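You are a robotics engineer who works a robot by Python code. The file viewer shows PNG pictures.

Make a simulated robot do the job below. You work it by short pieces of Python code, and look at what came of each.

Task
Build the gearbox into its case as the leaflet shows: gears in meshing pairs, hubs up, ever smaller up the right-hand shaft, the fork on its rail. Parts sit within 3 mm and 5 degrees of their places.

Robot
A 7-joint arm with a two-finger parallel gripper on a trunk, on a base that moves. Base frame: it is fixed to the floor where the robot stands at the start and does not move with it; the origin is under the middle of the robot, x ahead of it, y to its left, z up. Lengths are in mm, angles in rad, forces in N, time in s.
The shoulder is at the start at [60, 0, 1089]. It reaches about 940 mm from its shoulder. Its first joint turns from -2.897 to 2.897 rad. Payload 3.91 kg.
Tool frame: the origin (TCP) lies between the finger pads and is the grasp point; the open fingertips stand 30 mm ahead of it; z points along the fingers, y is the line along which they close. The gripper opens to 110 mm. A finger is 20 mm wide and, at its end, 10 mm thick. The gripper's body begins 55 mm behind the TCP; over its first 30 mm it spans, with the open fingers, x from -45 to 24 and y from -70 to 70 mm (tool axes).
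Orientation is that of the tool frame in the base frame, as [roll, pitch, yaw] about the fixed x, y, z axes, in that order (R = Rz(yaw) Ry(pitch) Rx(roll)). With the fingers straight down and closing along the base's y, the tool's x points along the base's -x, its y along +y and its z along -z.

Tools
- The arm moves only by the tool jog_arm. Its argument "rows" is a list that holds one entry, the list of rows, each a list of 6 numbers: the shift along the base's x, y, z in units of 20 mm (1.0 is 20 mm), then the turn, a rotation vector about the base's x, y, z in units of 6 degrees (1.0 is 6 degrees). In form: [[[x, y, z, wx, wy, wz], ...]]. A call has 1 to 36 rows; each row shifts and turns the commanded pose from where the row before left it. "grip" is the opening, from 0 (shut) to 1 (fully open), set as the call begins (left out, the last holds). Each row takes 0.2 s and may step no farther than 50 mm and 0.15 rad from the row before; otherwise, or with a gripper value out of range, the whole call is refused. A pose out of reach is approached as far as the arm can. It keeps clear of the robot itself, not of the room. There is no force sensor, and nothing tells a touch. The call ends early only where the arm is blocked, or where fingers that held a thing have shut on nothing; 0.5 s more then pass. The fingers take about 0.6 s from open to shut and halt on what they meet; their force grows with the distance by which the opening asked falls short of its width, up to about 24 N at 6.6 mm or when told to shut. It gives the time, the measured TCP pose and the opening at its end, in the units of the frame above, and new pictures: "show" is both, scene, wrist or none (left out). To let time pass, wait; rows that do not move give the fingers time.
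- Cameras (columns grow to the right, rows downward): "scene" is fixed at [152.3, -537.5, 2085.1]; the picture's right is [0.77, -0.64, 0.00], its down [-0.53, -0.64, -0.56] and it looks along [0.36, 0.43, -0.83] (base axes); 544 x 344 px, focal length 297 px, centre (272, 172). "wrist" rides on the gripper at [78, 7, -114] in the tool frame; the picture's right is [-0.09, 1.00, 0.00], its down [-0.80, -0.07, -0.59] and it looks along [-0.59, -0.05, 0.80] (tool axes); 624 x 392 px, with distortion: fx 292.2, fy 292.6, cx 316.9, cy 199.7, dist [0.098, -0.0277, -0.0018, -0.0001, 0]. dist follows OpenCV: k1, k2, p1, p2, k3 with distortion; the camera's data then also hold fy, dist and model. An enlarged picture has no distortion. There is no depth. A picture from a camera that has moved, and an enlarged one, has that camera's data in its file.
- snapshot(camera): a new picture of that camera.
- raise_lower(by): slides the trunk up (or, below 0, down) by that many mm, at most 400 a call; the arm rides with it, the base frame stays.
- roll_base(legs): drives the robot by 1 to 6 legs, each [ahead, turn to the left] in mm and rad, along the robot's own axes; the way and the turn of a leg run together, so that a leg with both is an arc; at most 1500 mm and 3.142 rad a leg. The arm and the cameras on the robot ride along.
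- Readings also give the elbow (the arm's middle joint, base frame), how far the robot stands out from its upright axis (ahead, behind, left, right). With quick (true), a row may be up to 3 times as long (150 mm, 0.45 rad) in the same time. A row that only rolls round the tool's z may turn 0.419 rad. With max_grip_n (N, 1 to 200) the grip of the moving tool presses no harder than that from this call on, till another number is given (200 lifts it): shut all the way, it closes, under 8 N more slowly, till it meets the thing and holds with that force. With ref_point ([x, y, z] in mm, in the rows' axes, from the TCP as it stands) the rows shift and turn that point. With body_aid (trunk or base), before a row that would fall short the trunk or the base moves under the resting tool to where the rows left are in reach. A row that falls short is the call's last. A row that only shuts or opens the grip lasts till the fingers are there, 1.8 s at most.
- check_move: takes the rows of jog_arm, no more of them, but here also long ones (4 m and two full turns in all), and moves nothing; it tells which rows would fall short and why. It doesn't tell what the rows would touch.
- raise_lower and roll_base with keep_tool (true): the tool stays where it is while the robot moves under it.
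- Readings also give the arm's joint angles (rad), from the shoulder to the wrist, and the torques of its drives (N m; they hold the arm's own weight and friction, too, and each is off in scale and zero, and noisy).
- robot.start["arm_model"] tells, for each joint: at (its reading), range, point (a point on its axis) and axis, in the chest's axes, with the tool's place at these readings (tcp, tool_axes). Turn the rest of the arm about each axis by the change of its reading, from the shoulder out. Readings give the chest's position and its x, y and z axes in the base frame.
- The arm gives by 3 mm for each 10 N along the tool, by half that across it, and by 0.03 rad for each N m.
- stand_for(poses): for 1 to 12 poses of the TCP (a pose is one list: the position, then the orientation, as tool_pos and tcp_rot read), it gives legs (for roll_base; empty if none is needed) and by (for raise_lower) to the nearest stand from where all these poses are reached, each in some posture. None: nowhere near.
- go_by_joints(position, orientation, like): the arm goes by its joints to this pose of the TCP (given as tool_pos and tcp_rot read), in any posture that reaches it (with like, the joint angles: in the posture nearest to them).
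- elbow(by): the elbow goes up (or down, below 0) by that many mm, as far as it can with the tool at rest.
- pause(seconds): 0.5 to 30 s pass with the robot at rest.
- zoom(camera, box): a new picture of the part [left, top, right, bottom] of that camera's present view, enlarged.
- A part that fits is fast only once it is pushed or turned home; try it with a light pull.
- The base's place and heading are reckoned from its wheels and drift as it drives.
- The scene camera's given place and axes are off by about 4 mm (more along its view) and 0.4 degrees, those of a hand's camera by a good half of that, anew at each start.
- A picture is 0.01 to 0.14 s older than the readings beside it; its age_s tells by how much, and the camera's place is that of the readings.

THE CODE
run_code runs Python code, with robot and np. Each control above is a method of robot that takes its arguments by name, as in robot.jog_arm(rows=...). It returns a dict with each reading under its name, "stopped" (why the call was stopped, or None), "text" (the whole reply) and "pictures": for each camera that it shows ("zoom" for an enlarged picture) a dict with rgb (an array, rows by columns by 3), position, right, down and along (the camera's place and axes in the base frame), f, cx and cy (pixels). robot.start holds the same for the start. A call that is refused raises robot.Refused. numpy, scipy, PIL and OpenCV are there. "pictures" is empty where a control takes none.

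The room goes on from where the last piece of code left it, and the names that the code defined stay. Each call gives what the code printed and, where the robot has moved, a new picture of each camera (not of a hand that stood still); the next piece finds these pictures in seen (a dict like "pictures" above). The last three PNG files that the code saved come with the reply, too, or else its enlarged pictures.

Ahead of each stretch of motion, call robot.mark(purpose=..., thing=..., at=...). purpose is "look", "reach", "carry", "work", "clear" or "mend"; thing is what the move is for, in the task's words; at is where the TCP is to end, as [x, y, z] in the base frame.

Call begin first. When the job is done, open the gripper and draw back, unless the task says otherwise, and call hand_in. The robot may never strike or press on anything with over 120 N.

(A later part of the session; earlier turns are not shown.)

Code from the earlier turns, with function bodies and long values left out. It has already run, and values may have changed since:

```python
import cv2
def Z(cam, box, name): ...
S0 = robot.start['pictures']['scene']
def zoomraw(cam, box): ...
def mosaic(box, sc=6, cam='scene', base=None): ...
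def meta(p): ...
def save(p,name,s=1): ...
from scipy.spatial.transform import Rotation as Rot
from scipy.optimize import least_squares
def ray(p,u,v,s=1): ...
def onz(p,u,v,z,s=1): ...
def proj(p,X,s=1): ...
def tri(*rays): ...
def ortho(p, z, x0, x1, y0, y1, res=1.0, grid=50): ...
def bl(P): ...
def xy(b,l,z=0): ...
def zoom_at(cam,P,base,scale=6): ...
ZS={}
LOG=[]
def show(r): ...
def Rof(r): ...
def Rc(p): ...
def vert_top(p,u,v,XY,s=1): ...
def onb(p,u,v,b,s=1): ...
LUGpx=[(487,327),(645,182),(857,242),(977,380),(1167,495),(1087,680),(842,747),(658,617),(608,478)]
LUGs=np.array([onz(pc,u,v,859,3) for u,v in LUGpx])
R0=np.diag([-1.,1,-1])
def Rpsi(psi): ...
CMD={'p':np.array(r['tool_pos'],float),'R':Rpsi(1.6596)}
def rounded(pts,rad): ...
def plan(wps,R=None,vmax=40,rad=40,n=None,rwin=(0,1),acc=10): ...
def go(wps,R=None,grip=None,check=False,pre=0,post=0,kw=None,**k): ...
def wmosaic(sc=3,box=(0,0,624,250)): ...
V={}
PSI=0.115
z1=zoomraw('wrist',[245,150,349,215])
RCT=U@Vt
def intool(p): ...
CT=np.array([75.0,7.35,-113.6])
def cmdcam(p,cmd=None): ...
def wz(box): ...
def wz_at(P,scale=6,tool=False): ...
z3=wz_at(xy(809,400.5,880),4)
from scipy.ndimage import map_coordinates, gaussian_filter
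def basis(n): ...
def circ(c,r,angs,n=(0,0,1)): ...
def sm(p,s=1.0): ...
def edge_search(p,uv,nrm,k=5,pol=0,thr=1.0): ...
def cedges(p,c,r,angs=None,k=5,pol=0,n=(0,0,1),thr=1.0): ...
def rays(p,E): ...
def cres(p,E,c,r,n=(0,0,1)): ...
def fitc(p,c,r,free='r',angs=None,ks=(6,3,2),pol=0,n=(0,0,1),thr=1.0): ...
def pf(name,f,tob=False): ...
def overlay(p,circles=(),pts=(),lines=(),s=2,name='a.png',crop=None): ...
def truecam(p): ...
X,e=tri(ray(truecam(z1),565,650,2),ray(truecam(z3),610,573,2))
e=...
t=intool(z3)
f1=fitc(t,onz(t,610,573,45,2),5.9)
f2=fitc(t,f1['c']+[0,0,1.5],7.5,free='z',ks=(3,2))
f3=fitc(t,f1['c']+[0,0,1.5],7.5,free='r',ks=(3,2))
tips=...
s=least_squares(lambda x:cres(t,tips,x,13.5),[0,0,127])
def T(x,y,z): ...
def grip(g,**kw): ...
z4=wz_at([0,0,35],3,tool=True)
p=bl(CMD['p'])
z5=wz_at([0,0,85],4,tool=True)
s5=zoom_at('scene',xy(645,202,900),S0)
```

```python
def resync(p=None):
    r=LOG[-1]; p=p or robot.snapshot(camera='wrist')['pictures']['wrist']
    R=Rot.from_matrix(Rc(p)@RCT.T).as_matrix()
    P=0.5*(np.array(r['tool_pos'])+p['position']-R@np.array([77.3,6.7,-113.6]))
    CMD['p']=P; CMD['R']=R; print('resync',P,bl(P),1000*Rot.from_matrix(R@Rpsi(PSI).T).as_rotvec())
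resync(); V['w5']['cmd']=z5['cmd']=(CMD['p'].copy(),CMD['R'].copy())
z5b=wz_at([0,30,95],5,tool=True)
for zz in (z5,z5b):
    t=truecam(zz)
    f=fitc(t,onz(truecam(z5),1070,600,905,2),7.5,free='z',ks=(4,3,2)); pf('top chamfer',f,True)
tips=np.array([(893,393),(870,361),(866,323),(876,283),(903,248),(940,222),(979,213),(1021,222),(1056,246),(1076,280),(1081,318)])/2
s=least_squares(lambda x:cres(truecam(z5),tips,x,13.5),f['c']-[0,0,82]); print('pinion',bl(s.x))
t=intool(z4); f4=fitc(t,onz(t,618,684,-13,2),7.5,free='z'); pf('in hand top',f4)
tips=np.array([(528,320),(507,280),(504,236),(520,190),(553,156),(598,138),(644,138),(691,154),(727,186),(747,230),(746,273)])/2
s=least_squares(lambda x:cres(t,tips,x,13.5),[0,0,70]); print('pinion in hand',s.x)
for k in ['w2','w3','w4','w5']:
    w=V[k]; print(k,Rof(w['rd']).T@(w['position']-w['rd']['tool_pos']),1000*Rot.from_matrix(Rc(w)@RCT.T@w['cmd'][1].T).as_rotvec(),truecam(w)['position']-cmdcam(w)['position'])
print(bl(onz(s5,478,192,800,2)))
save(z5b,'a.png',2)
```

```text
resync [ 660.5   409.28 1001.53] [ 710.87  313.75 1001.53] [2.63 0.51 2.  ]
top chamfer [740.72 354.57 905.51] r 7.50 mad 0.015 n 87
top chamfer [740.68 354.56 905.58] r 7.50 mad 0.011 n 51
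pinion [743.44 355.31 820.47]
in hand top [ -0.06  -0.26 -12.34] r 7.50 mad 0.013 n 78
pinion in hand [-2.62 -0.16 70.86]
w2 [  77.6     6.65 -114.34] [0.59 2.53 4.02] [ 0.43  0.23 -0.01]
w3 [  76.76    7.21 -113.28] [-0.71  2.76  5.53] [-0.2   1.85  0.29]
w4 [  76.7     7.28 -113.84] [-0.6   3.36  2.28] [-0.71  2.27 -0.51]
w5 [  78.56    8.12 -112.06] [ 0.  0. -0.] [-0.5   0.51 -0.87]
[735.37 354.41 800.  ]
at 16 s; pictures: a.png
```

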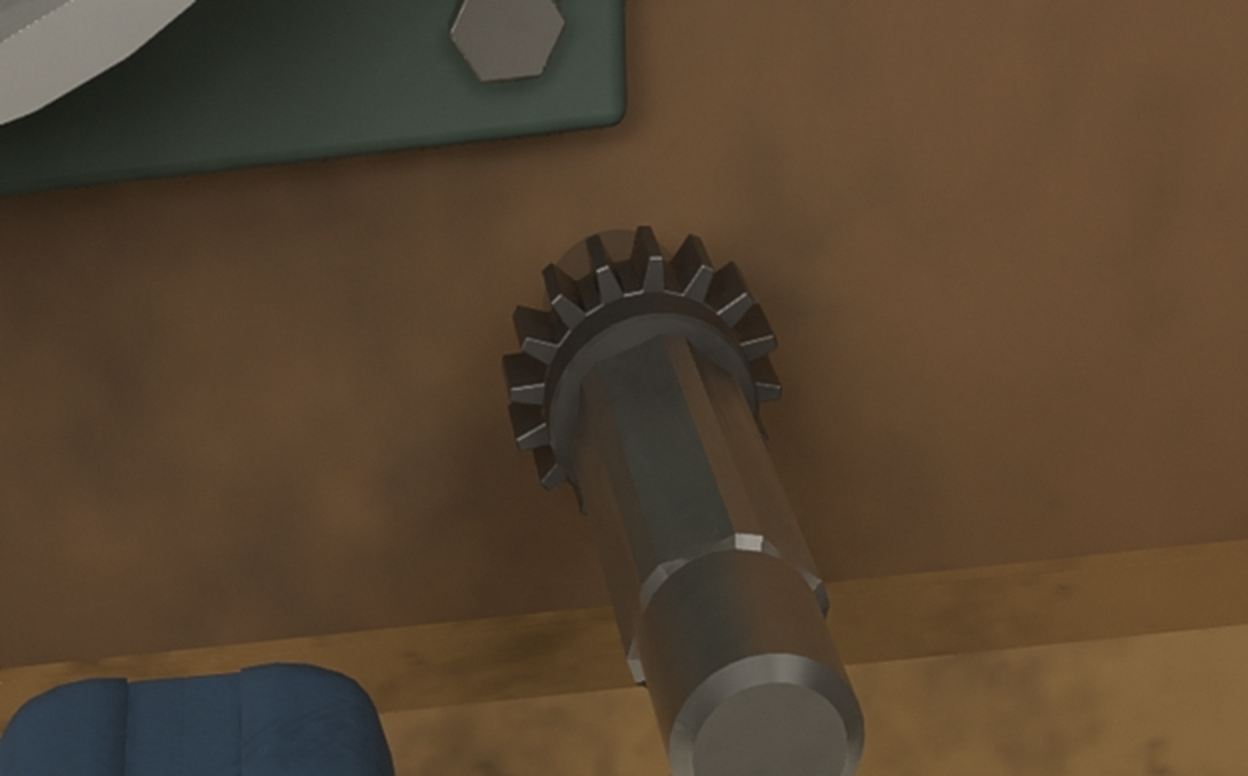

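```python
robot.mark(purpose='mend',thing='left-hand shaft',at=xy(741,354,887).tolist())
go([xy(741.5,354.3,975),xy(741.5,354.3,950)],Rpsi(PSI),grip=0.4,vmax=22,rad=22,acc=8)
z6=wz_at([0,0,75],4,tool=True)
t=intool(z6); f6=fitc(t,[0,0,44.5],7.5,free='z',ks=(9,4,2)); pf('top',f6)
overlay(t,[(f6['c'],7.5)],[f6['E']])
V['w6']=wmosaic()
```

```text
t 17.6 stop None pos [685.  455.4 949.8] bl [741.53 356.02 949.8 ] rot [3.138, 0.0, -3.025] w 44.3
  q [1.042, 0.52, -0.436, 2.002, 0.34, 0.689, -0.15] tau [-1.03, -21.56, -1.56, -5.59, 0.19, 0.0, 0.15] base [248.8, 273.0, 1.66] chest [252.9, 276.0, 1088.5]
  rows 6 meas-cmd [-0.21  1.71 -0.2 ] rot err mrad [3.57 0.42 1.59]
top [-0.12 -0.72 42.65] r 7.50 mad 0.013 n 87
at 18 s; pictures: scene, wrist, a.png
```

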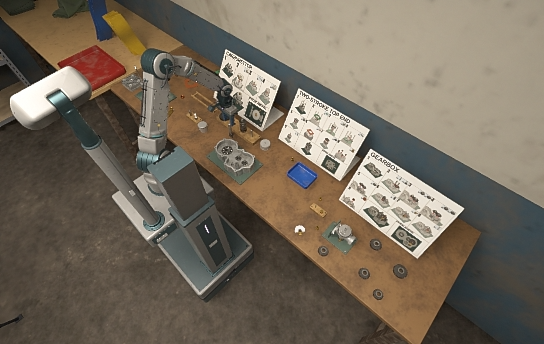

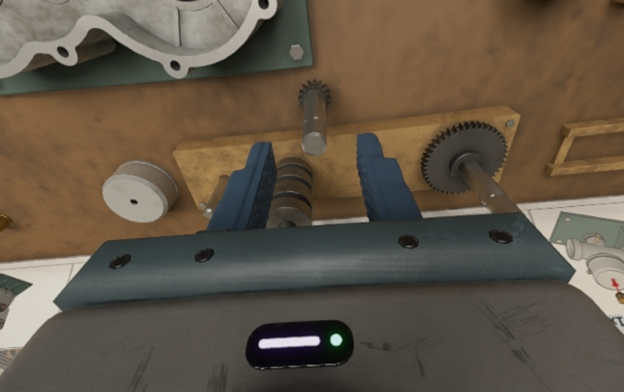

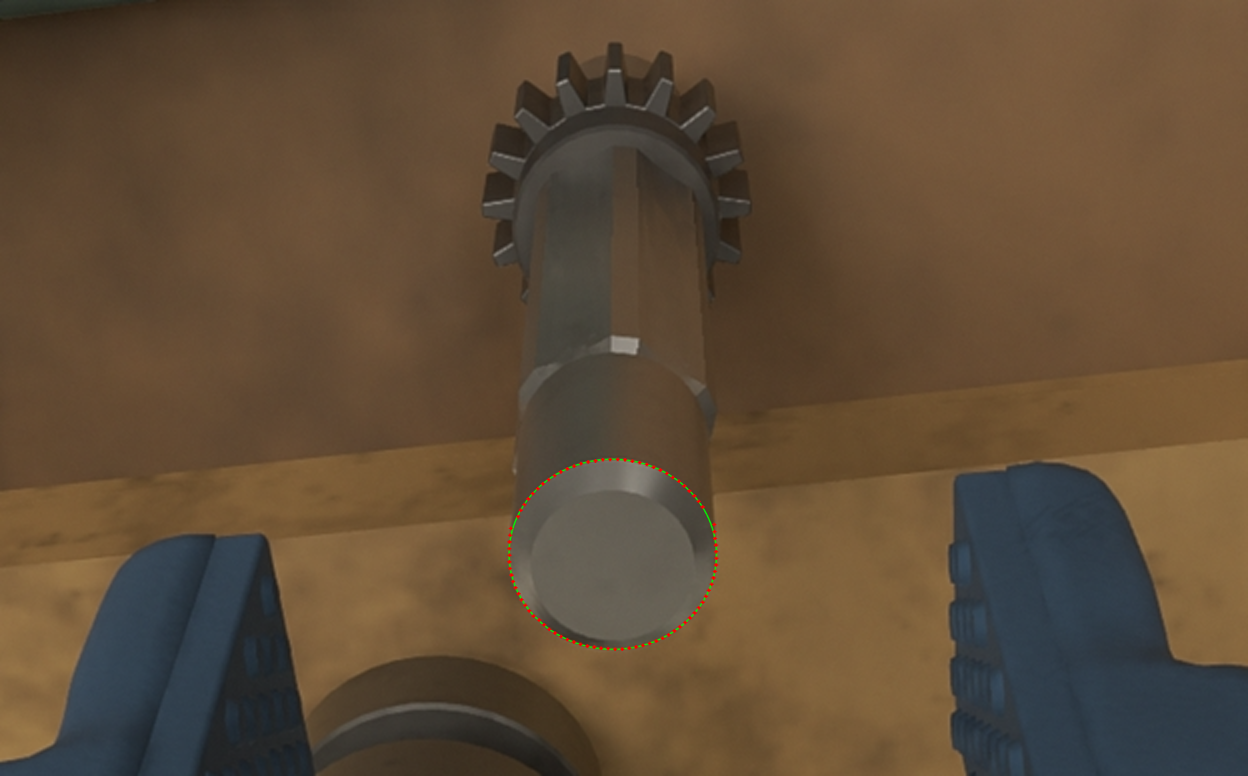

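```python
go([T(-0.6,-0.5,20),T(-0.6,-0.5,60)],vmax=18,acc=8)
r=grip(0,max_grip_n=200)
def shaft_top(z0,name=None):
    z=wz_at([0,0,z0+20],4,tool=True); t=intool(z)
    f=fitc(t,[0,0,z0],7.5,free='z',ks=(10,4,2)); pf('top in hand',f)
    if name: overlay(t,[(f['c'],7.5)],[f['E']],name=name)
    return f
f7=shaft_top(-17.3,'a.png')
go([T(0,0,-14)],grip=0,vmax=10,acc=5)
f8=shaft_top(-17.3,'b.png')
```

```text
t 19.2 stop None pos [685.9 454.3 890.8] bl [742.27 354.81 890.8 ] rot [3.136, 0.0, -3.025] w 44.3
  q [1.103, 0.637, -0.365, 2.016, 0.415, 0.562, -0.215] tau [-0.8, -21.94, -1.77, -4.85, 0.15, -0.03, 0.12] base [248.8, 273.0, 1.66] chest [253.0, 276.0, 1088.5]
  rows 6 meas-cmd [0.03 1.04 0.8 ] rot err mrad [5.56 0.65 1.59]
t 19.7 stop None pos [685.9 454.5 890.7] bl [742.29 355.01 890.7 ] rot [3.138, 0.0, -3.025] w 16.6
  q [1.103, 0.637, -0.365, 2.016, 0.415, 0.562, -0.215] tau [-0.25, -22.32, -2.07, -5.06, 0.12, 0.18, 0.13] base [248.8, 273.0, 1.66] chest [252.9, 276.1, 1088.5]
  meas-cmd [0.03 1.24 0.7 ] rot err mrad [3.57 0.42 1.59]
top in hand [-8.29 -1.12 -6.77] r 7.50 mad 0.059 n 31
t 20.5 stop None pos [685.7 455.  904. ] bl [742.16 355.53 904.  ] rot [3.136, 0.0, -3.025] w 16.3
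  q [1.087, 0.607, -0.382, 2.014, 0.398, 0.592, -0.201] tau [-0.67, -22.4, -2.62, -5.5, 0.05, 0.21, 0.16] base [248.8, 273.0, 1.66] chest [253.0, 276.2, 1088.5]
  rows 2 meas-cmd [-0.17  1.74  0.  ] rot err mrad [5.56 0.65 1.59]
top in hand [ -3.35  -0.49 -13.78] r 7.50 mad 0.067 n 32
at 21 s; pictures: scene, wrist, a.png, b.png
```

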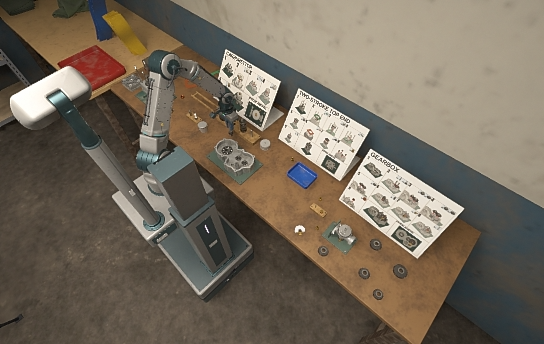

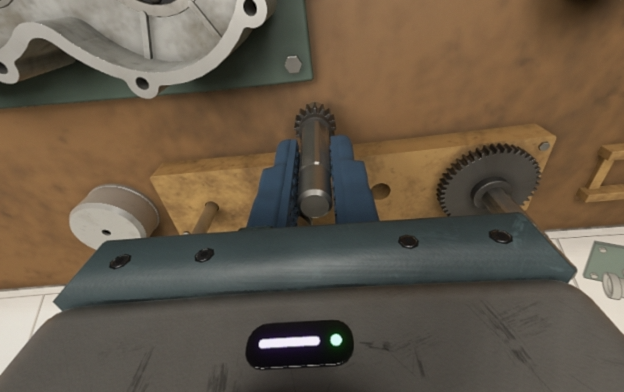

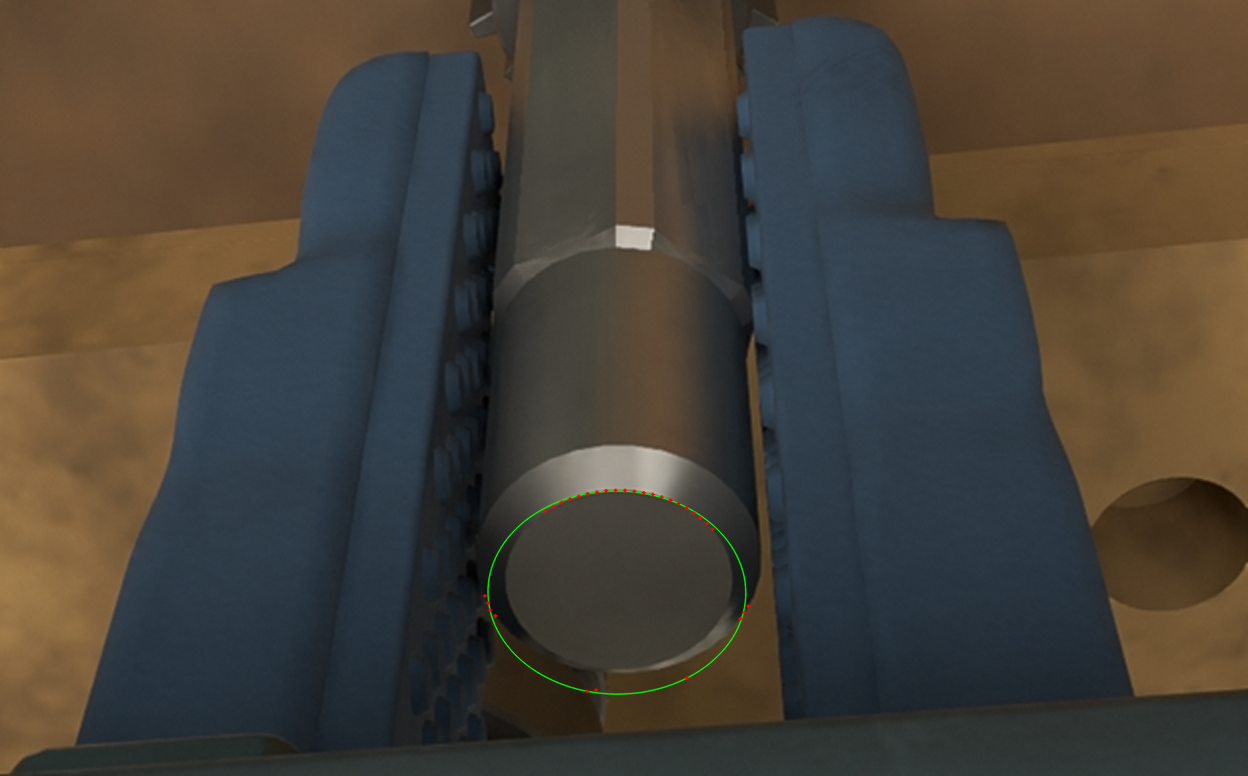

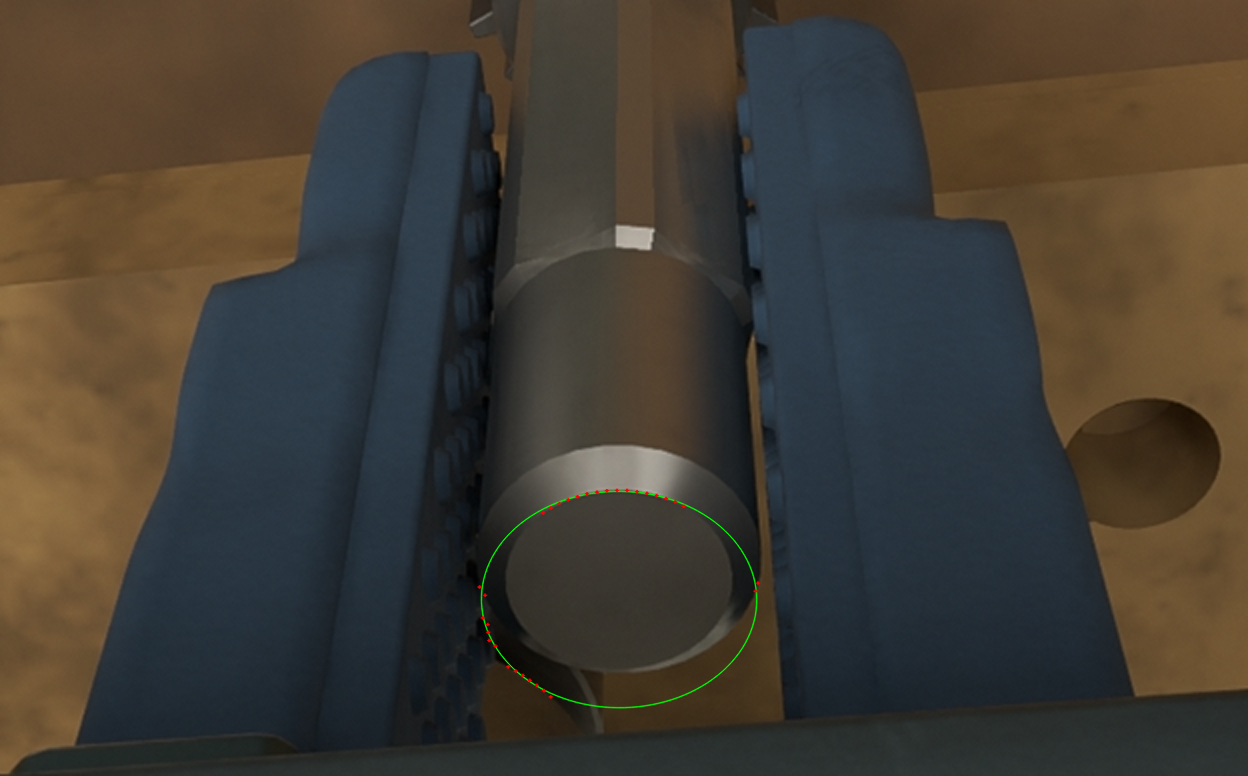

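```python
robot.mark(purpose='carry',thing='left-hand shaft',at=xy(651,200,908).tolist())
p=bl(CMD['p'])
r=go([xy(p[0],p[1],972),xy(651,200,972),xy(651,200,945)],grip=0,vmax=26,rad=[25,22],acc=6)
if r['stopped']: resync()
V['w7']=wmosaic(); save(V['w7'],'a.png')
z7=wz_at([0,0,85],5,tool=True); save(z7,'b.png',2)
s7=zoom_at('scene',xy(645,202,880),S0); save(s7,'c.png',2)
```

```text
t 23.8 stop None pos [617.3 289.2 944.7] bl [651.44 200.82 944.7 ] rot [3.138, 0.0, -3.025] w 16.3
  q [1.356, 0.387, -0.49, 2.267, 0.349, 0.557, -0.574] tau [-0.43, -17.73, -1.41, -4.94, 0.15, 0.03, 0.08] base [248.8, 273.0, 1.66] chest [253.1, 276.0, 1088.5]
  rows 15 meas-cmd [ 0.32  0.87 -0.3 ] rot err mrad [3.57 0.42 1.59]
at 24 s; pictures: scene, wrist, a.png, b.png, c.png
```

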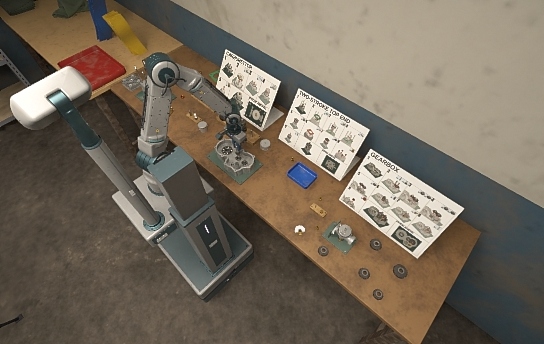

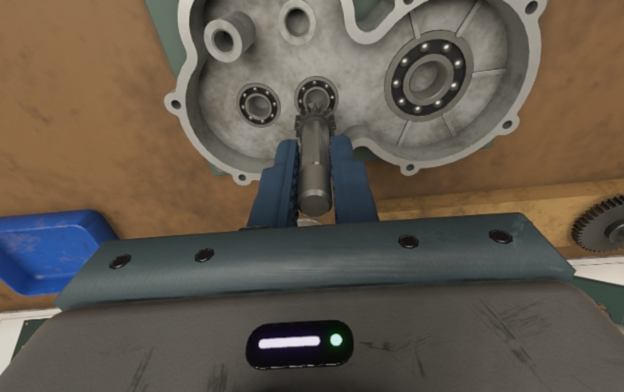

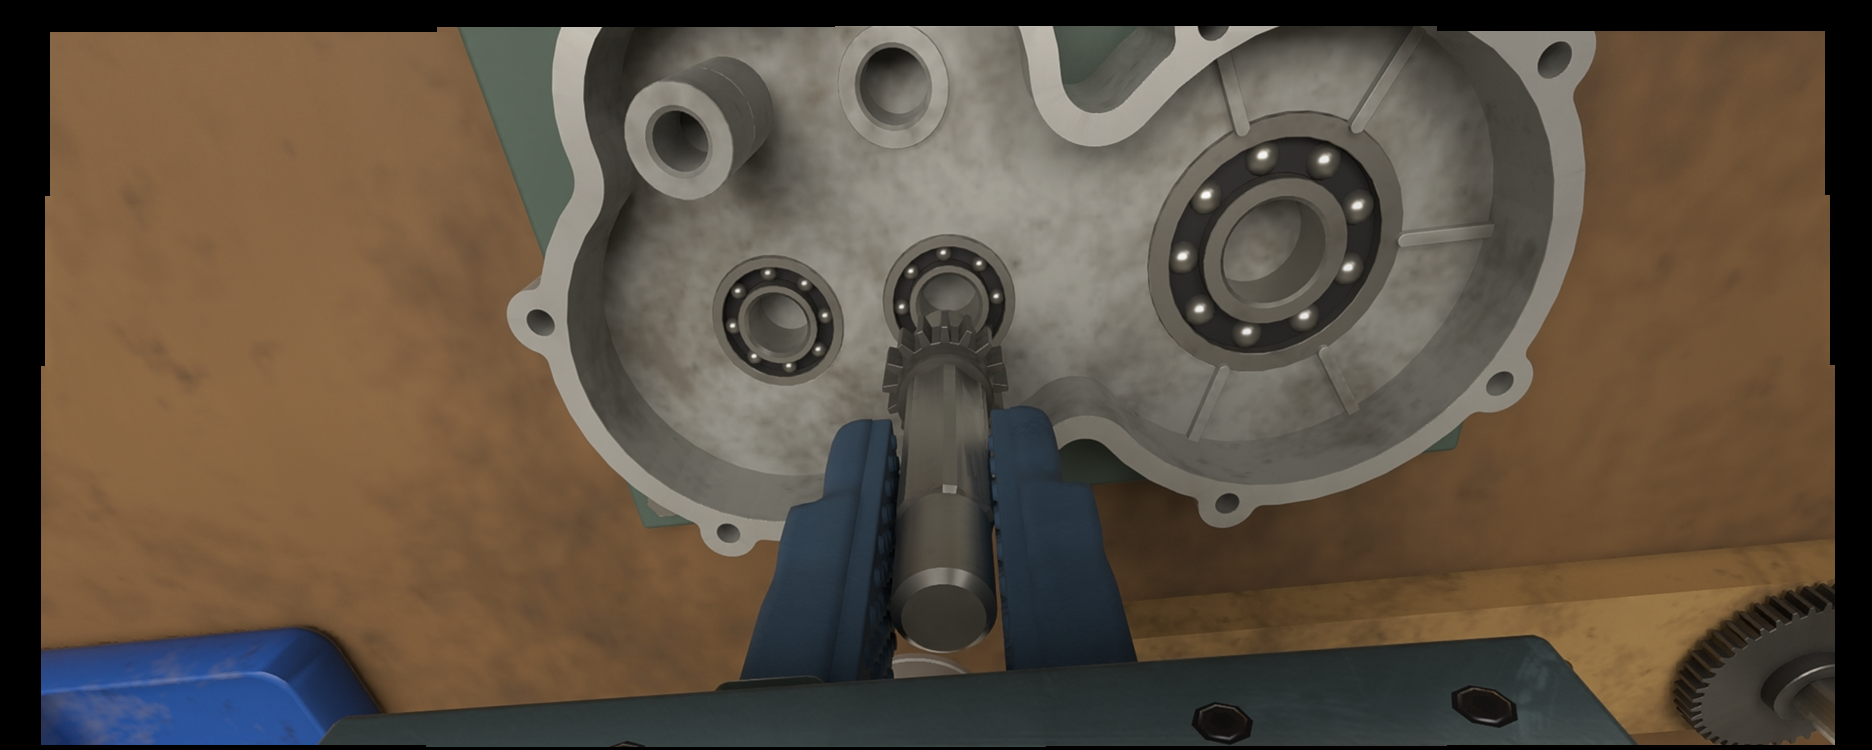

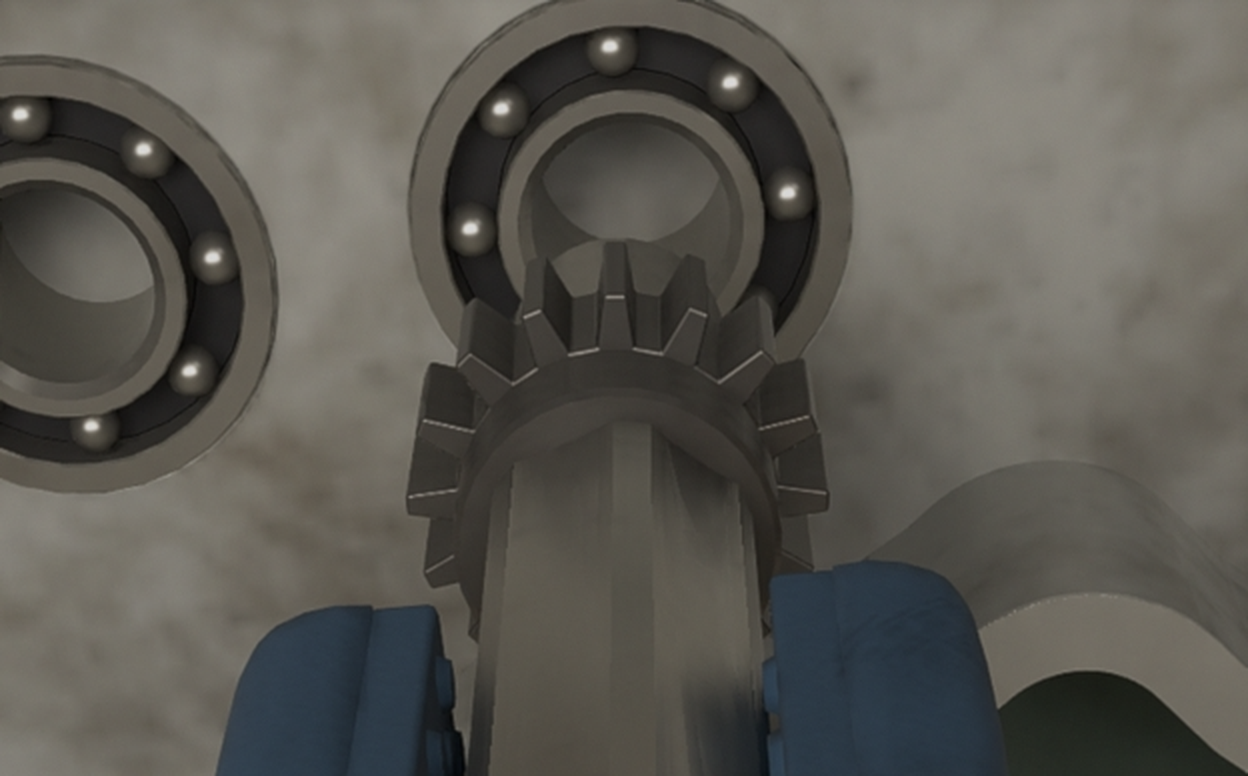

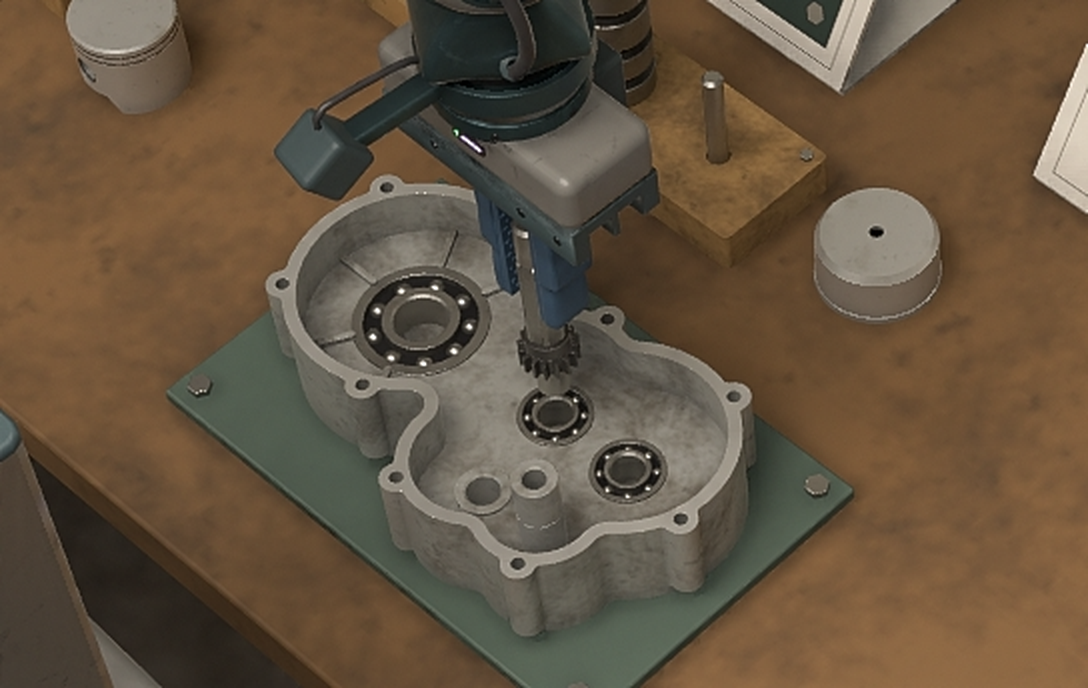

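```python
# initial model in base frame from w7 / w5 / scene
w=truecam(V['w7'])
for nm,a,b in [('lug1',(1499,383),(1001,132)),('lug2',(1227,503),(787,263)),('lug4',(728,533),(333,295)),('lug5',(540,322),(99,66)),('bR',(778,320),(365,93)),('bL',(949,299),(519,72))]:
    X,e=tri(ray(w,*a),ray(truecam(V['w5']),*b)); print(nm,bl(X),e)
def radial(p,c,rmax,angs=None):
    rs=np.arange(0.5,rmax,0.05); angs=np.arange(0,360,3.) if angs is None else angs
    im=sm(p).mean(2); out=[]
    for r_ in rs:
        uv=proj(p,circ(c,r_,angs))-.5; out.append(np.median(map_coordinates(im,[uv[:,1],uv[:,0]],order=1)))
    out=np.array(out); g=np.gradient(out,0.05)
    from scipy.signal import find_peaks
    i,_=find_peaks(np.abs(g),height=12,distance=5); return [(round(rs[j],2),int(g[j])) for j in i]
cs=[];Es=[]
for nm,u,v,z,r_,pol in [('bR',778,320,828,14.3,1),('bL',949,299,828,14.3,1),('big',1275,247,828,26,1),('drum',893,87,829,12,0),('post',679,139,862,9,0),('lug1',1499,383,858,2.7,1),('lug2',1227,503,858,2.7,1),('lug5',540,322,858,2.7,1)]:
    f=fitc(w,onz(w,u,v,z),r_,pol=pol); pf(nm,f,True); print('   ',radial(w,f['c'],f['r']+6)); cs.append((f['c'],f['r'])); Es.append(f['E'])
overlay(w,cs,Es,s=1.6,crop=(480,0,1620,580))
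```

```text
lug1 [675.29 332.99 853.77] [0.1, 0.1]
lug2 [701.93 269.3  854.22] [0.06, 0.06]
lug4 [696.36 134.77 854.02] [0.28, 0.28]
lug5 [635.12 105.71 853.41] [0.14, 0.14]
bR [649.27 154.96 827.45] [0.24, 0.24]
bL [649.05 200.35 826.88] [0.4, 0.4]
bR [649.97 155.07 828.  ] r 14.60 mad 0.027 n 90
    [(np.float64(7.6), 17), (np.float64(8.25), 41), (np.float64(8.6), 31), (np.float64(9.9), -45), (np.float64(10.15), -82), (np.float64(10.75), -27), (np.float64(14.55), 83), (np.float64(17.3), 43), (np.float64(17.55), 33), (np.float64(17.9), 29)]
bL [649.9  200.48 828.  ] r 14.63 mad 0.027 n 64
    [(np.float64(7.05), -19), (np.float64(7.4), -17), (np.float64(8.15), 44), (np.float64(8.5), 41), (np.float64(8.8), 33), (np.float64(9.6), -33), (np.float64(10.05), -67), (np.float64(10.45), -47), (np.float64(11.55), 16), (np.float64(11.95), 12), (np.float64(13.85), -33), (np.float64(14.6), 79), (np.float64(14.85), 67), (np.float64(16.8), -21), (np.float64(17.6), 69), (np.float64(17.9), 23)]
big [645.71 283.18 828.  ] r 26.14 mad 0.039 n 90
    [(np.float64(5.05), -16), (np.float64(5.3), -15), (np.float64(5.55), -13), (np.float64(5.85), -13), (np.float64(12.4), -13), (np.float64(12.65), 16), (np.float64(12.95), 37), (np.float64(13.4), 42), (np.float64(16.8), -25), (np.float64(17.25), -24), (np.float64(17.6), -87), (np.float64(18.05), -12), (np.float64(18.7), -14), (np.float64(23.7), -16), (np.float64(26.1), 88), (np.float64(30.7), -14), (np.float64(31.15), 29), (np.float64(31.55), 56)]
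drum [599.51 193.35 829.  ] r 12.32 mad 0.021 n 82
    [(np.float64(4.95), -20), (np.float64(7.55), 66), (np.float64(8.15), 22), (np.float64(8.5), 47), (np.float64(8.8), 70), (np.float64(12.35), -49), (np.float64(13.55), 15)]
post [599.61 152.75 862.  ] r 9.00 mad 0.078 n 29
    [(np.float64(3.85), 51), (np.float64(4.2), 30), (np.float64(4.55), 20), (np.float64(4.85), 20), (np.float64(5.25), 56), (np.float64(5.6), 21), (np.float64(5.85), 87), (np.float64(6.35), 37), (np.float64(6.8), 16), (np.float64(10.5), -149), (np.float64(11.05), -28), (np.float64(11.6), -18), (np.float64(12.05), -21), (np.float64(12.6), -16), (np.float64(14.35), -14)]
lug1 [673.37 330.7  858.  ] r 3.08 mad 0.006 n 90
    [(np.float64(3.25), 94), (np.float64(7.4), -73), (np.float64(8.4), -21), (np.float64(9.0), -14)]
lug2 [699.71 268.28 858.  ] r 3.06 mad 0.010 n 90
    [(np.float64(2.9), 66), (np.float64(3.2), 79), (np.float64(7.2), -55), (np.float64(8.15), -51), (np.float64(8.45), -43), (np.float64(8.7), -28)]
lug5 [634.13 107.99 858.  ] r 3.07 mad 0.006 n 90
    [(np.float64(3.1), 152), (np.float64(6.95), -14), (np.float64(7.35), -104)]
at 24 s; pictures: a.png
```

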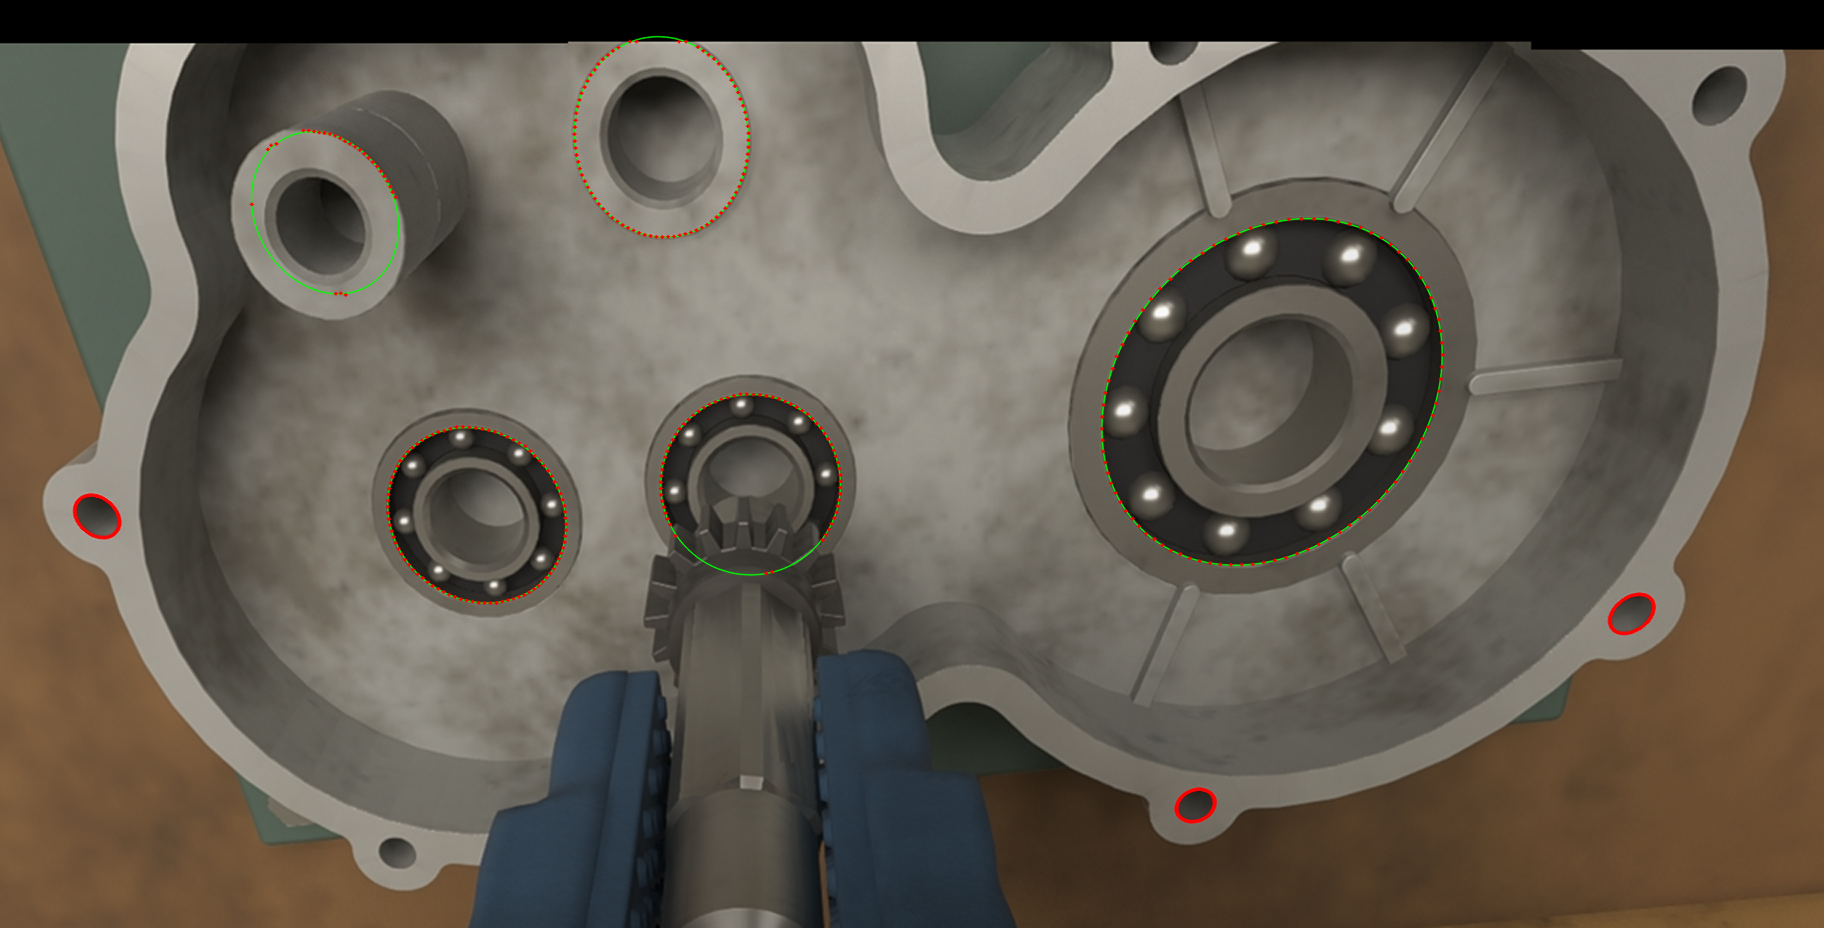

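```python
FE={'lug%d'%i:[xy(*(bl(LUGs[i])+[6.2,0.5,-5])),3.1,1] for i in range(9)}
FE['lug1'][0]=xy(675.3,333,854);FE['lug2'][0]=xy(701.9,269.3,854);FE['lug4'][0]=xy(696.4,134.8,854);FE['lug5'][0]=xy(635,106,854)
FE['lug0'][0]=onz(truecam(V['w7']),1554,60,854);FE['lug3'][0]=onz(truecam(V['w5']),556,243,854)
FE.update(bL=[xy(649.9,200.5,827.5),14.6,1],bR=[xy(649.9,155,827.5),14.6,1],big=[xy(645.7,283.2,827.5),26.15,1],drum=[xy(599.5,193.35,829),12.32,-1],post=[onz(truecam(V['w7']),679,140,862),10.45,-1])
views={k:truecam(V[k]) for k in ['w2','w3','w4','w5','w6','w7']}
vis={'w2':['lug1','lug2','lug3','lug4','bL','bR','big'],'w5':['lug1','lug2','lug3','lug4','lug5','bL','bR','big'],'w6':['lug2','lug3'],'w7':['lug0','lug1','lug2','lug4','lug5','bL','bR','big','drum','post']}
OBS=[]
for k,fs in vis.items():
    for n_ in fs:
        c,r_,pol=FE[n_]; f=fitc(views[k],c,r_,pol=pol,ks=(7,4,2,2),thr=2)
        E=f['E']; E=E[E[:,1]>38]
        print(k,end=' '); pf(n_,f,True); OBS.append((k,n_,E))
sc_=dict(ZS['case']); views['sc']=sc_
px={'lug%d'%i:LUGpx[i] for i in range(9)}; px.update(bL=(898,523),bR=(1008,608),big=(697,383),drum=(790,640),post=(866,620))
for n_,(u,v) in px.items():
    c,r_,pol=FE[n_]; f=fitc(sc_,onz(sc_,u,v,c[2],3),r_,pol=pol,ks=(1.5,1.5),thr=2); print('sc',end=' '); pf(n_,f,True); OBS.append(('sc',n_,f['E']))
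# SIFT ties
sift=cv2.SIFT_create(6000,contrastThreshold=0.015); cl=cv2.createCLAHE(3.0,(8,4))
def gmask(p):
    m=(p['rgb'].sum(2)>6).astype(np.uint8); m=cv2.erode(m,np.ones((21,21),np.uint8))
    cv2.fillPoly(m,[np.array([(290,750),(330,700),(580,675),(735,400),(1150,380),(1300,630),(1560,620),(1700,750)],np.int32)],0); return m
KP={}
for k in views:
    if k=='sc': continue
    g=cl.apply(cv2.cvtColor(views[k]['rgb'],cv2.COLOR_RGB2GRAY)); kp,de=sift.detectAndCompute(g,gmask(views[k])); KP[k]=(np.array([q.pt for q in kp])+0.25,de,np.array([q.size for q in kp]))
import itertools
TIES=[]
def epi(pa,pb,A,B):
    oa,da=rays(pa,A); ob,db=rays(pb,B); t=ob-oa; t/=np.linalg.norm(t)
    da/=np.linalg.norm(da,axis=1)[:,None]; db/=np.linalg.norm(db,axis=1)[:,None]
    na=np.cross(t,da); nb=np.cross(t,db)
    return (na*db).sum(1)/np.sqrt((na**2).sum(1)+(nb**2).sum(1))*pa['f']
for a,b in itertools.combinations(KP,2):
    m=cv2.BFMatcher().knnMatch(KP[a][1],KP[b][1],k=2); m=[x for x,y in m if x.distance<0.7*y.distance]
    if len(m)<5: continue
    A=KP[a][0][[x.queryIdx for x in m]]; B=KP[b][0][[x.trainIdx for x in m]]
    e=epi(views[a],views[b],A,B); ok=np.abs(e)<5
    print(a,b,len(m),ok.sum(),np.median(np.abs(e[ok])) if ok.any() else 0)
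    if ok.sum()>12: TIES.append((a,b,A[ok],B[ok]))
```

```text
w2 lug1 [676.58 331.88 854.  ] r 3.06 mad 0.011 n 90
w2 lug2 [703.26 268.29 854.  ] r 3.05 mad 0.009 n 90
w2 lug3 [690.56 204.57 854.  ] r 3.06 mad 0.013 n 90
w2 lug4 [697.49 134.05 854.  ] r 3.05 mad 0.013 n 90
w2 bL [650.94 198.92 827.5 ] r 14.52 mad 0.037 n 82
w2 bR [650.91 153.69 827.5 ] r 14.48 mad 0.043 n 86
w2 big [646.92 281.55 827.5 ] r 26.10 mad 0.050 n 90
w5 lug1 [675.53 332.86 854.  ] r 3.10 mad 0.009 n 90
w5 lug2 [702.13 269.32 854.  ] r 3.10 mad 0.009 n 90
w5 lug3 [689.39 205.54 854.  ] r 3.09 mad 0.014 n 90
w5 lug4 [696.25 135.   854.  ] r 3.09 mad 0.009 n 90
w5 lug5 [635.06 106.51 854.  ] r 3.10 mad 0.010 n 90
w5 bL [649.73 200.12 827.5 ] r 14.60 mad 0.039 n 69
w5 bR [649.7  154.67 827.5 ] r 14.55 mad 0.038 n 89
w5 big [645.73 282.9  827.5 ] r 26.25 mad 0.026 n 44
w6 lug2 [703.41 269.57 854.  ] r 3.12 mad 0.008 n 90
w6 lug3 [690.68 205.75 854.  ] r 3.12 mad 0.010 n 90
w7 lug0 [606.52 326.28 854.  ] r 3.15 mad 0.007 n 90
w7 lug1 [675.32 333.16 854.  ] r 3.15 mad 0.006 n 90
w7 lug2 [702.18 269.48 854.  ] r 3.12 mad 0.010 n 90
w7 lug4 [696.78 134.66 854.  ] r 3.12 mad 0.007 n 90
w7 lug5 [635.29 105.98 854.  ] r 3.13 mad 0.006 n 90
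w7 bL [650.07 200.46 827.5 ] r 14.67 mad 0.024 n 63
w7 bR [650.13 154.96 827.5 ] r 14.64 mad 0.027 n 90
w7 big [645.86 283.34 827.5 ] r 26.20 mad 0.039 n 90
w7 drum [599.51 193.35 829.  ] r 12.32 mad 0.021 n 82
w7 post [600.86 151.48 862.  ] r 10.67 mad 0.034 n 90
sc lug0 [602.56 327.86 854.  ] r 2.82 mad 0.062 n 90
sc lug1 [671.22 334.49 854.  ] r 2.91 mad 0.021 n 90
sc lug2 [697.89 271.15 854.  ] r 2.82 mad 0.032 n 90
sc lug3 [685.33 207.56 854.  ] r 2.87 mad 0.020 n 90
sc lug4 [692.31 137.16 854.  ] r 2.82 mad 0.028 n 90
sc lug5 [631.06 108.65 854.  ] r 2.86 mad 0.031 n 90
sc lug6 [569.18 143.1  854.  ] r 2.87 mad 0.029 n 90
sc lug7 [565.1 213.4 854. ] r 2.88 mad 0.032 n 90
sc lug8 [588.82 260.61 854.  ] r 2.86 mad 0.031 n 90
sc bL [646.13 203.4  827.5 ] r 14.36 mad 0.215 n 43
sc bR [646.12 158.4  827.5 ] r 14.35 mad 0.141 n 48
sc big [641.99 285.52 827.5 ] r 25.87 mad 0.124 n 56
sc drum [595.57 196.33 829.  ] r 12.13 mad 0.103 n 57
sc post [600.68 164.82 862.  ] r 10.01 mad 0.110 n 68
w2 w3 165 130 1.0319430959315214
w2 w4 133 100 1.3732840828906232
w2 w5 342 289 1.6397946790362126
w2 w6 277 243 0.5415894995402099
w2 w7 53 18 2.0258134145582525
w3 w4 400 360 0.7392381667909462
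w3 w5 117 71 0.5388766581757748
w3 w6 175 127 0.48231721039612674
w3 w7 39 3 1.9667574291471983
w4 w5 75 53 0.4151718263717768
w4 w6 142 112 0.5902424488045911
w4 w7 24 4 2.6577552528143795
w5 w6 369 334 1.9148836995306375
w5 w7 101 65 0.9264501930401159
w6 w7 29 7 2.334590059341155
at 24 s; pictures: none, as the robot has not moved
```

```python
vk=list(views); fk=list(FE)
zg={n:('lug' if n.startswith('lug') else 'b' if n in('bL','bR') else n) for n in fk}; gk=sorted(set(zg.values()))
def mkcam(p,dp,dr,ex=np.zeros(3),fs=0):
    M=Rot.from_rotvec(dr).as_matrix()@Rc(p)@Rot.from_rotvec(ex).as_matrix()
    d=dict(p); d.update(position=p['position']+dp,right=M[:,0],down=M[:,1],along=M[:,2],f=p['f']*(1+fs)); return d
def unpack(x):
    i=0; ex=x[:3]/1000; fs=x[3]/1000; bias=x[4]; i=5; cams={}
    for k in vk:
        cams[k]=mkcam(views[k],x[i:i+3],x[i+3:i+6]/1000,*((ex,fs) if k!='sc' else ())); i+=6
    g={}
    for k in gk: g[k]=x[i:i+2]; i+=2
    F={}
    for n in fk: F[n]=(np.array([x[i],x[i+1],g[zg[n]][0]]),g[zg[n]][1]); i+=2
    return ex,fs,bias,cams,F
x0=[0]*5+[0]*6*len(vk)
for k in gk:
    n=[n for n in fk if zg[n]==k][0]; x0+=[FE[n][0][2] if n!='post' else 869.5,FE[n][1]]
for n in fk: x0+=list(FE[n][0][:2] if n!='post' else onz(views['w7'],679,140,869.5)[:2])
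def rob(e,s): return np.sign(e)*s*np.sqrt(np.log1p((e/s)**2))
def resid(x,robust=True):
    ex,fs,bias,cams,F=unpack(x); R=[x[:3]/4,[x[3]/4],[bias/0.5]]
    for j,k in enumerate(vk):
        q=x[5+6*j:11+6*j]; R.append(q/([.6]*3+[1.5]*3) if k!='sc' else q/([8]*3+[8]*3))
    for k,n,E in OBS:
        c,r_=F[n]; p=cams[k]; pxmm=p['f']/((c-p['position'])@p['along'])
        e=cres(p,E,c,r_)*pxmm+bias*FE[n][2]
        R.append((rob(e,.4) if robust else e)/0.6)
    for a,b,A,B in TIES:
        e=epi(cams[a],cams[b],A,B); R.append((rob(e,.4) if robust else e*.3)/0.35)
    return np.concatenate(R)
s=least_squares(resid,x0,args=(False,)); s=least_squares(resid,s.x)
ex,fs,bias,cams,F=unpack(s.x); sd=np.sqrt(np.diag(np.linalg.inv(s.jac.T@s.jac)))
print('ex',s.x[:5],sd[:5])
for j,k in enumerate(vk): print(k,s.x[5+6*j:11+6*j])
for n in fk: print(n,bl(F[n][0]),bl(F[n][0]-F['bL'][0]),round(F[n][1],2))
for a,b,A,B in TIES: print(a,b,round(np.median(np.abs(epi(cams[a],cams[b],A,B))),2),end='; ')
print([(k,n,round(float(np.median(np.abs(cres(cams[k],E,*F[n])))),3)) for k,n,E in OBS])
```

```text
ex [-0.43 -0.68  2.02  0.35  0.37] [1.23 1.37 1.72 1.86 0.03]
w2 [-0.12  1.29  0.09 -1.44  0.98  0.04]
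w3 [-0.2  -0.34 -0.21  0.01 -0.37  0.27]
w4 [-0.09 -0.41  0.28 -0.23 -0.41 -1.55]
w5 [ 0.42  0.09  0.24 -0.3  -0.37  0.77]
w6 [-0.7  -0.64  0.15  0.42 -0.31  1.2 ]
w7 [ 0.69  0.02 -0.55  1.63  0.43 -1.01]
sc [ 3.48 -3.2  -0.8   2.03  0.33 -1.92]
lug0 [607.57 326.26 854.24] [-42.64 125.49  25.33] 3.2
lug1 [676.22 332.9  854.24] [ 26.01 132.13  25.33] 3.2
lug2 [702.75 269.3  854.24] [52.54 68.53 25.33] 3.2
lug3 [689.95 205.59 854.24] [39.74  4.83 25.33] 3.2
lug4 [696.74 135.05 854.24] [ 46.53 -65.72  25.33] 3.2
lug5 [635.46 106.71 854.24] [-14.75 -94.06  25.33] 3.2
lug6 [573.6  141.24 854.24] [-76.6  -59.53  25.33] 3.2
lug7 [569.74 211.68 854.24] [-80.47  10.92  25.33] 3.2
lug8 [593.59 258.92 854.24] [-56.62  58.16  25.33] 3.2
bL [650.21 200.77 828.91] [0. 0. 0.] 14.62
bR [650.1  155.64 828.91] [ -0.11 -45.13   0.  ] 14.62
big [646.41 283.07 828.69] [-3.8  82.31 -0.22] 26.15
drum [600.07 193.85 830.34] [-50.14  -6.91   1.43] 12.12
post [599.78 155.67 874.74] [-50.42 -45.1   45.83] 9.85
w2 w3 0.09; w2 w4 0.11; w2 w5 0.15; w2 w6 0.13; w2 w7 0.09; w3 w4 0.17; w3 w5 0.15; w3 w6 0.15; w4 w5 0.23; w4 w6 0.14; w5 w6 0.16; w5 w7 0.17; [('w2', 'lug1', 0.134), ('w2', 'lug2', 0.145), ('w2', 'lug3', 0.14), ('w2', 'lug4', 0.149), ('w2', 'bL', 0.148), ('w2', 'bR', 0.179), ('w2', 'big', 0.123), ('w5', 'lug1', 0.104), ('w5', 'lug2', 0.101), ('w5', 'lug3', 0.108), ('w5', 'lug4', 0.103), ('w5', 'lug5', 0.097), ('w5', 'bL', 0.069), ('w5', 'bR', 0.124), ('w5', 'big', 0.054), ('w6', 'lug2', 0.086), ('w6', 'lug3', 0.085), ('w7', 'lug0', 0.06), ('w7', 'lug1', 0.062), ('w7', 'lug2', 0.092), ('w7', 'lug4', 0.094), ('w7', 'lug5', 0.084), ('w7', 'bL', 0.071), ('w7', 'bR', 0.118), ('w7', 'big', 0.129), ('w7', 'drum', 0.092), ('w7', 'post', 0.077), ('sc', 'lug0', 0.404), ('sc', 'lug1', 0.308), ('sc',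 'lug2', 0.381), ('sc', 'lug3', 0.325), ('sc', 'lug4', 0.39), ('sc', 'lug5', 0.326), ('sc', 'lug6', 0.326), ('sc', 'lug7', 0.319), ('sc', 'lug8', 0.334), ('sc', 'bL', 0.241), ('sc', 'bR', 0.27), ('sc', 'big', 0.264), ('sc', 'drum', 0.196), ('sc', 'post', 0.102)]
at 24 s; pictures: none, as the robot has not moved
```

```python
EX=ex.copy(); RCT0=RCT.copy(); RCT=RCT0@Rot.from_rotvec(EX).as_matrix()
def truecam(p):
    d=dict(p); R=Rc(p)@RCT0.T; M=R@RCT
    d.update(position=p['position']+R@(CT-np.array([77.5,6.7,-113.7])),right=M[:,0],down=M[:,1],along=M[:,2]); return d
def toolR(p): return Rot.from_matrix(Rc(p)@RCT0.T).as_matrix()
def resync(p=None):
    r=LOG[-1]; p=p or robot.snapshot(camera='wrist')['pictures']['wrist']; R=toolR(p)
    P=0.5*(np.array(r['tool_pos'])+p['position']-R@np.array([77.3,6.7,-113.6]))
    CMD['p']=P; CMD['R']=R; print('resync',P,bl(P),1000*Rot.from_matrix(R@Rpsi(PSI).T).as_rotvec())
def withpose(p,c):
    d=dict(p); d.update({k:c[k] for k in ['position','right','down','along']}); return d
BAcams=cams; O=F['bL'][0].copy(); ey=F['bL'][0]-F['bR'][0]; cang=np.arctan2(-ey[0],ey[1]); print('case angle',cang)
RC=Rot.from_rotvec([0,0,cang]).as_matrix()
CM={n:(0.997*RC.T@(F[n][0]-O),0.997*F[n][1],FE[n][2]) for n in F}
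CASE={'p':O.copy(),'R':RC.copy()}
def reframe(p,P,R):   # camera expressed in the frame (P,R)
    d=dict(p); M=R.T@Rc(p); d.update(position=R.T@(p['position']-P),right=M[:,0],down=M[:,1],along=M[:,2]); return d
SCC=reframe(cams['sc'],O,RC); SCC['position']=SCC['position']*0.997
def register(p,names,ks=(8,4,2,2),init=None,name=None,ymin=38):
    c0=reframe(truecam(p),CASE['p'],CASE['R']); sm(c0); x=np.zeros(6)
    pri=np.array([30,30,2,1.5,1.5,50.])
    cam=lambda x:mkcam(c0,x[:3],x[3:]/1000)
    if init:
        x=least_squares(lambda x:np.concatenate([proj(cam(x),CM[n][0])-uv for n,uv in init.items()]+[x/pri]),x).x
    for k in ks:
        c=cam(x); ob=[]
        for n in names:
            E=cedges(c,CM[n][0],CM[n][1],np.arange(0,360,5.),k,CM[n][2],thr=3); E=E[E[:,1]>ymin]
            if len(E)>8: ob.append((n,E))
        def ee(c,n,E): return cres(c,E,*CM[n][:2])*c['f']/((CM[n][0]-c['position'])@c['along'])+0.37*CM[n][2]
        s=least_squares(lambda x:np.concatenate([rob(ee(cam(x),n,E),max(.4,k/5))/.8 for n,E in ob]+[x/pri]),x); x=s.x
    c=cam(x); R=Rc(c)@RCT.T; P=c['position']-R@CT
    print('reg',x,{n:(len(E),round(float(np.median(np.abs(ee(c,n,E)))),2)) for n,E in ob})
    print('  TCP in case',P,'tilt/yaw mrad',1000*Rot.from_matrix(R@R0.T).as_rotvec())
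    if name: overlay(c,[CM[n][:2] for n in CM],[E for n,E in ob],s=1,name=name)
    c['P']=P; c['R']=R; return c
c7=register(V['w7'],['lug0','lug1','lug2','lug4','lug5','bL','bR','big','drum','post'])
# shaft geometry from its stand on the bench
a=withpose(z5,BAcams['w5']); b=withpose(z6,BAcams['w6'])
fa=fitc(a,onz(a,1070,600,905,2),7.5,ks=(4,2)); fb=fitc(b,onz(b,613,554,905,2),7.5,ks=(4,2))
X,e=tri(ray(a,*proj(a,fa['c'])),ray(b,*proj(b,fb['c']))); print('chamfer',bl(X),e,fitc(b,X,7.5,ks=(2,))['r'])
t6=np.array([(494,260),(483,210),(491,160),(519,117),(563,88),(615,78),(668,86),(712,114),(742,157),(750,208),(740,257)])/2
t5=np.array([(893,393),(870,361),(866,323),(876,283),(903,248),(940,222),(979,213),(1021,222),(1056,246),(1076,280),(1081,318)])/2
for p_,t_ in((a,t5),(b,t6)):
    s=least_squares(lambda x:cres(p_,t_,[X[0],X[1],x[0]],x[1]),[823,13.5]); print('pinion top if upright',s.x,s.x[0]-X[2],np.abs(s.fun).mean())
t=intool(z7); t7=np.array([(427,579),(408,505),(425,426),(465,360),(531,314),(615,297),(698,312),(769,356),(813,423),(828,501)])/2
s=least_squares(lambda x:cres(t,t7,x,13.5),[0,0,68]); print('pinion in hand',s.x); pin=s.x
z7b=wz_at([0,0,-10],6,tool=True); t=intool(z7b)
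c_=onz(intool(V['w7']),943,610,-16); f=fitc(t,c_,7.52,free='z',ks=(5,3,2)); pf('top',f)
overlay(t,[(f['c'],7.5)],[f['E']])
for q in (f['c'],pin): print('in case',c7['P']+c7['R']@q)
sc7=withpose(s7,SCC); overlay(sc7,[CM[n][:2] for n in CM]+[(c7['P']+c7['R']@pin,13.5)],s=8,name='b.png',crop=(220,140,380,270))
```

```text
case angle 0.1366111392855926
reg [ 0.95 -0.08 -1.28  1.59  0.22 -1.02] {'lug0': (72, 0.06), 'lug1': (72, 0.11), 'lug2': (72, 0.04), 'lug4': (72, 0.09), 'lug5': (72, 0.03), 'bL': (55, 0.13), 'bR': (72, 0.13), 'big': (72, 0.16), 'drum': (55, 0.08), 'post': (72, 0.16)}
  TCP in case [  1.77  -1.01 113.64] tilt/yaw mrad [  2.82   0.62 -18.74]
chamfer [741.8  354.65 905.06] [0.03, 0.03] 7.539285240581045
pinion top if upright [827.12  13.21] -77.93991314097934 0.11257929824923804
pinion top if upright [828.61  13.17] -76.454403108507 0.12469209751182478
pinion in hand [-0.73 -0.36 65.66]
top [  0.8   -0.2  -15.76] r 7.52 mad 0.014 n 77
in case [  0.98  -1.23 129.4 ]
in case [ 2.46 -1.2  47.98]
at 24 s; pictures: a.png, b.png
```

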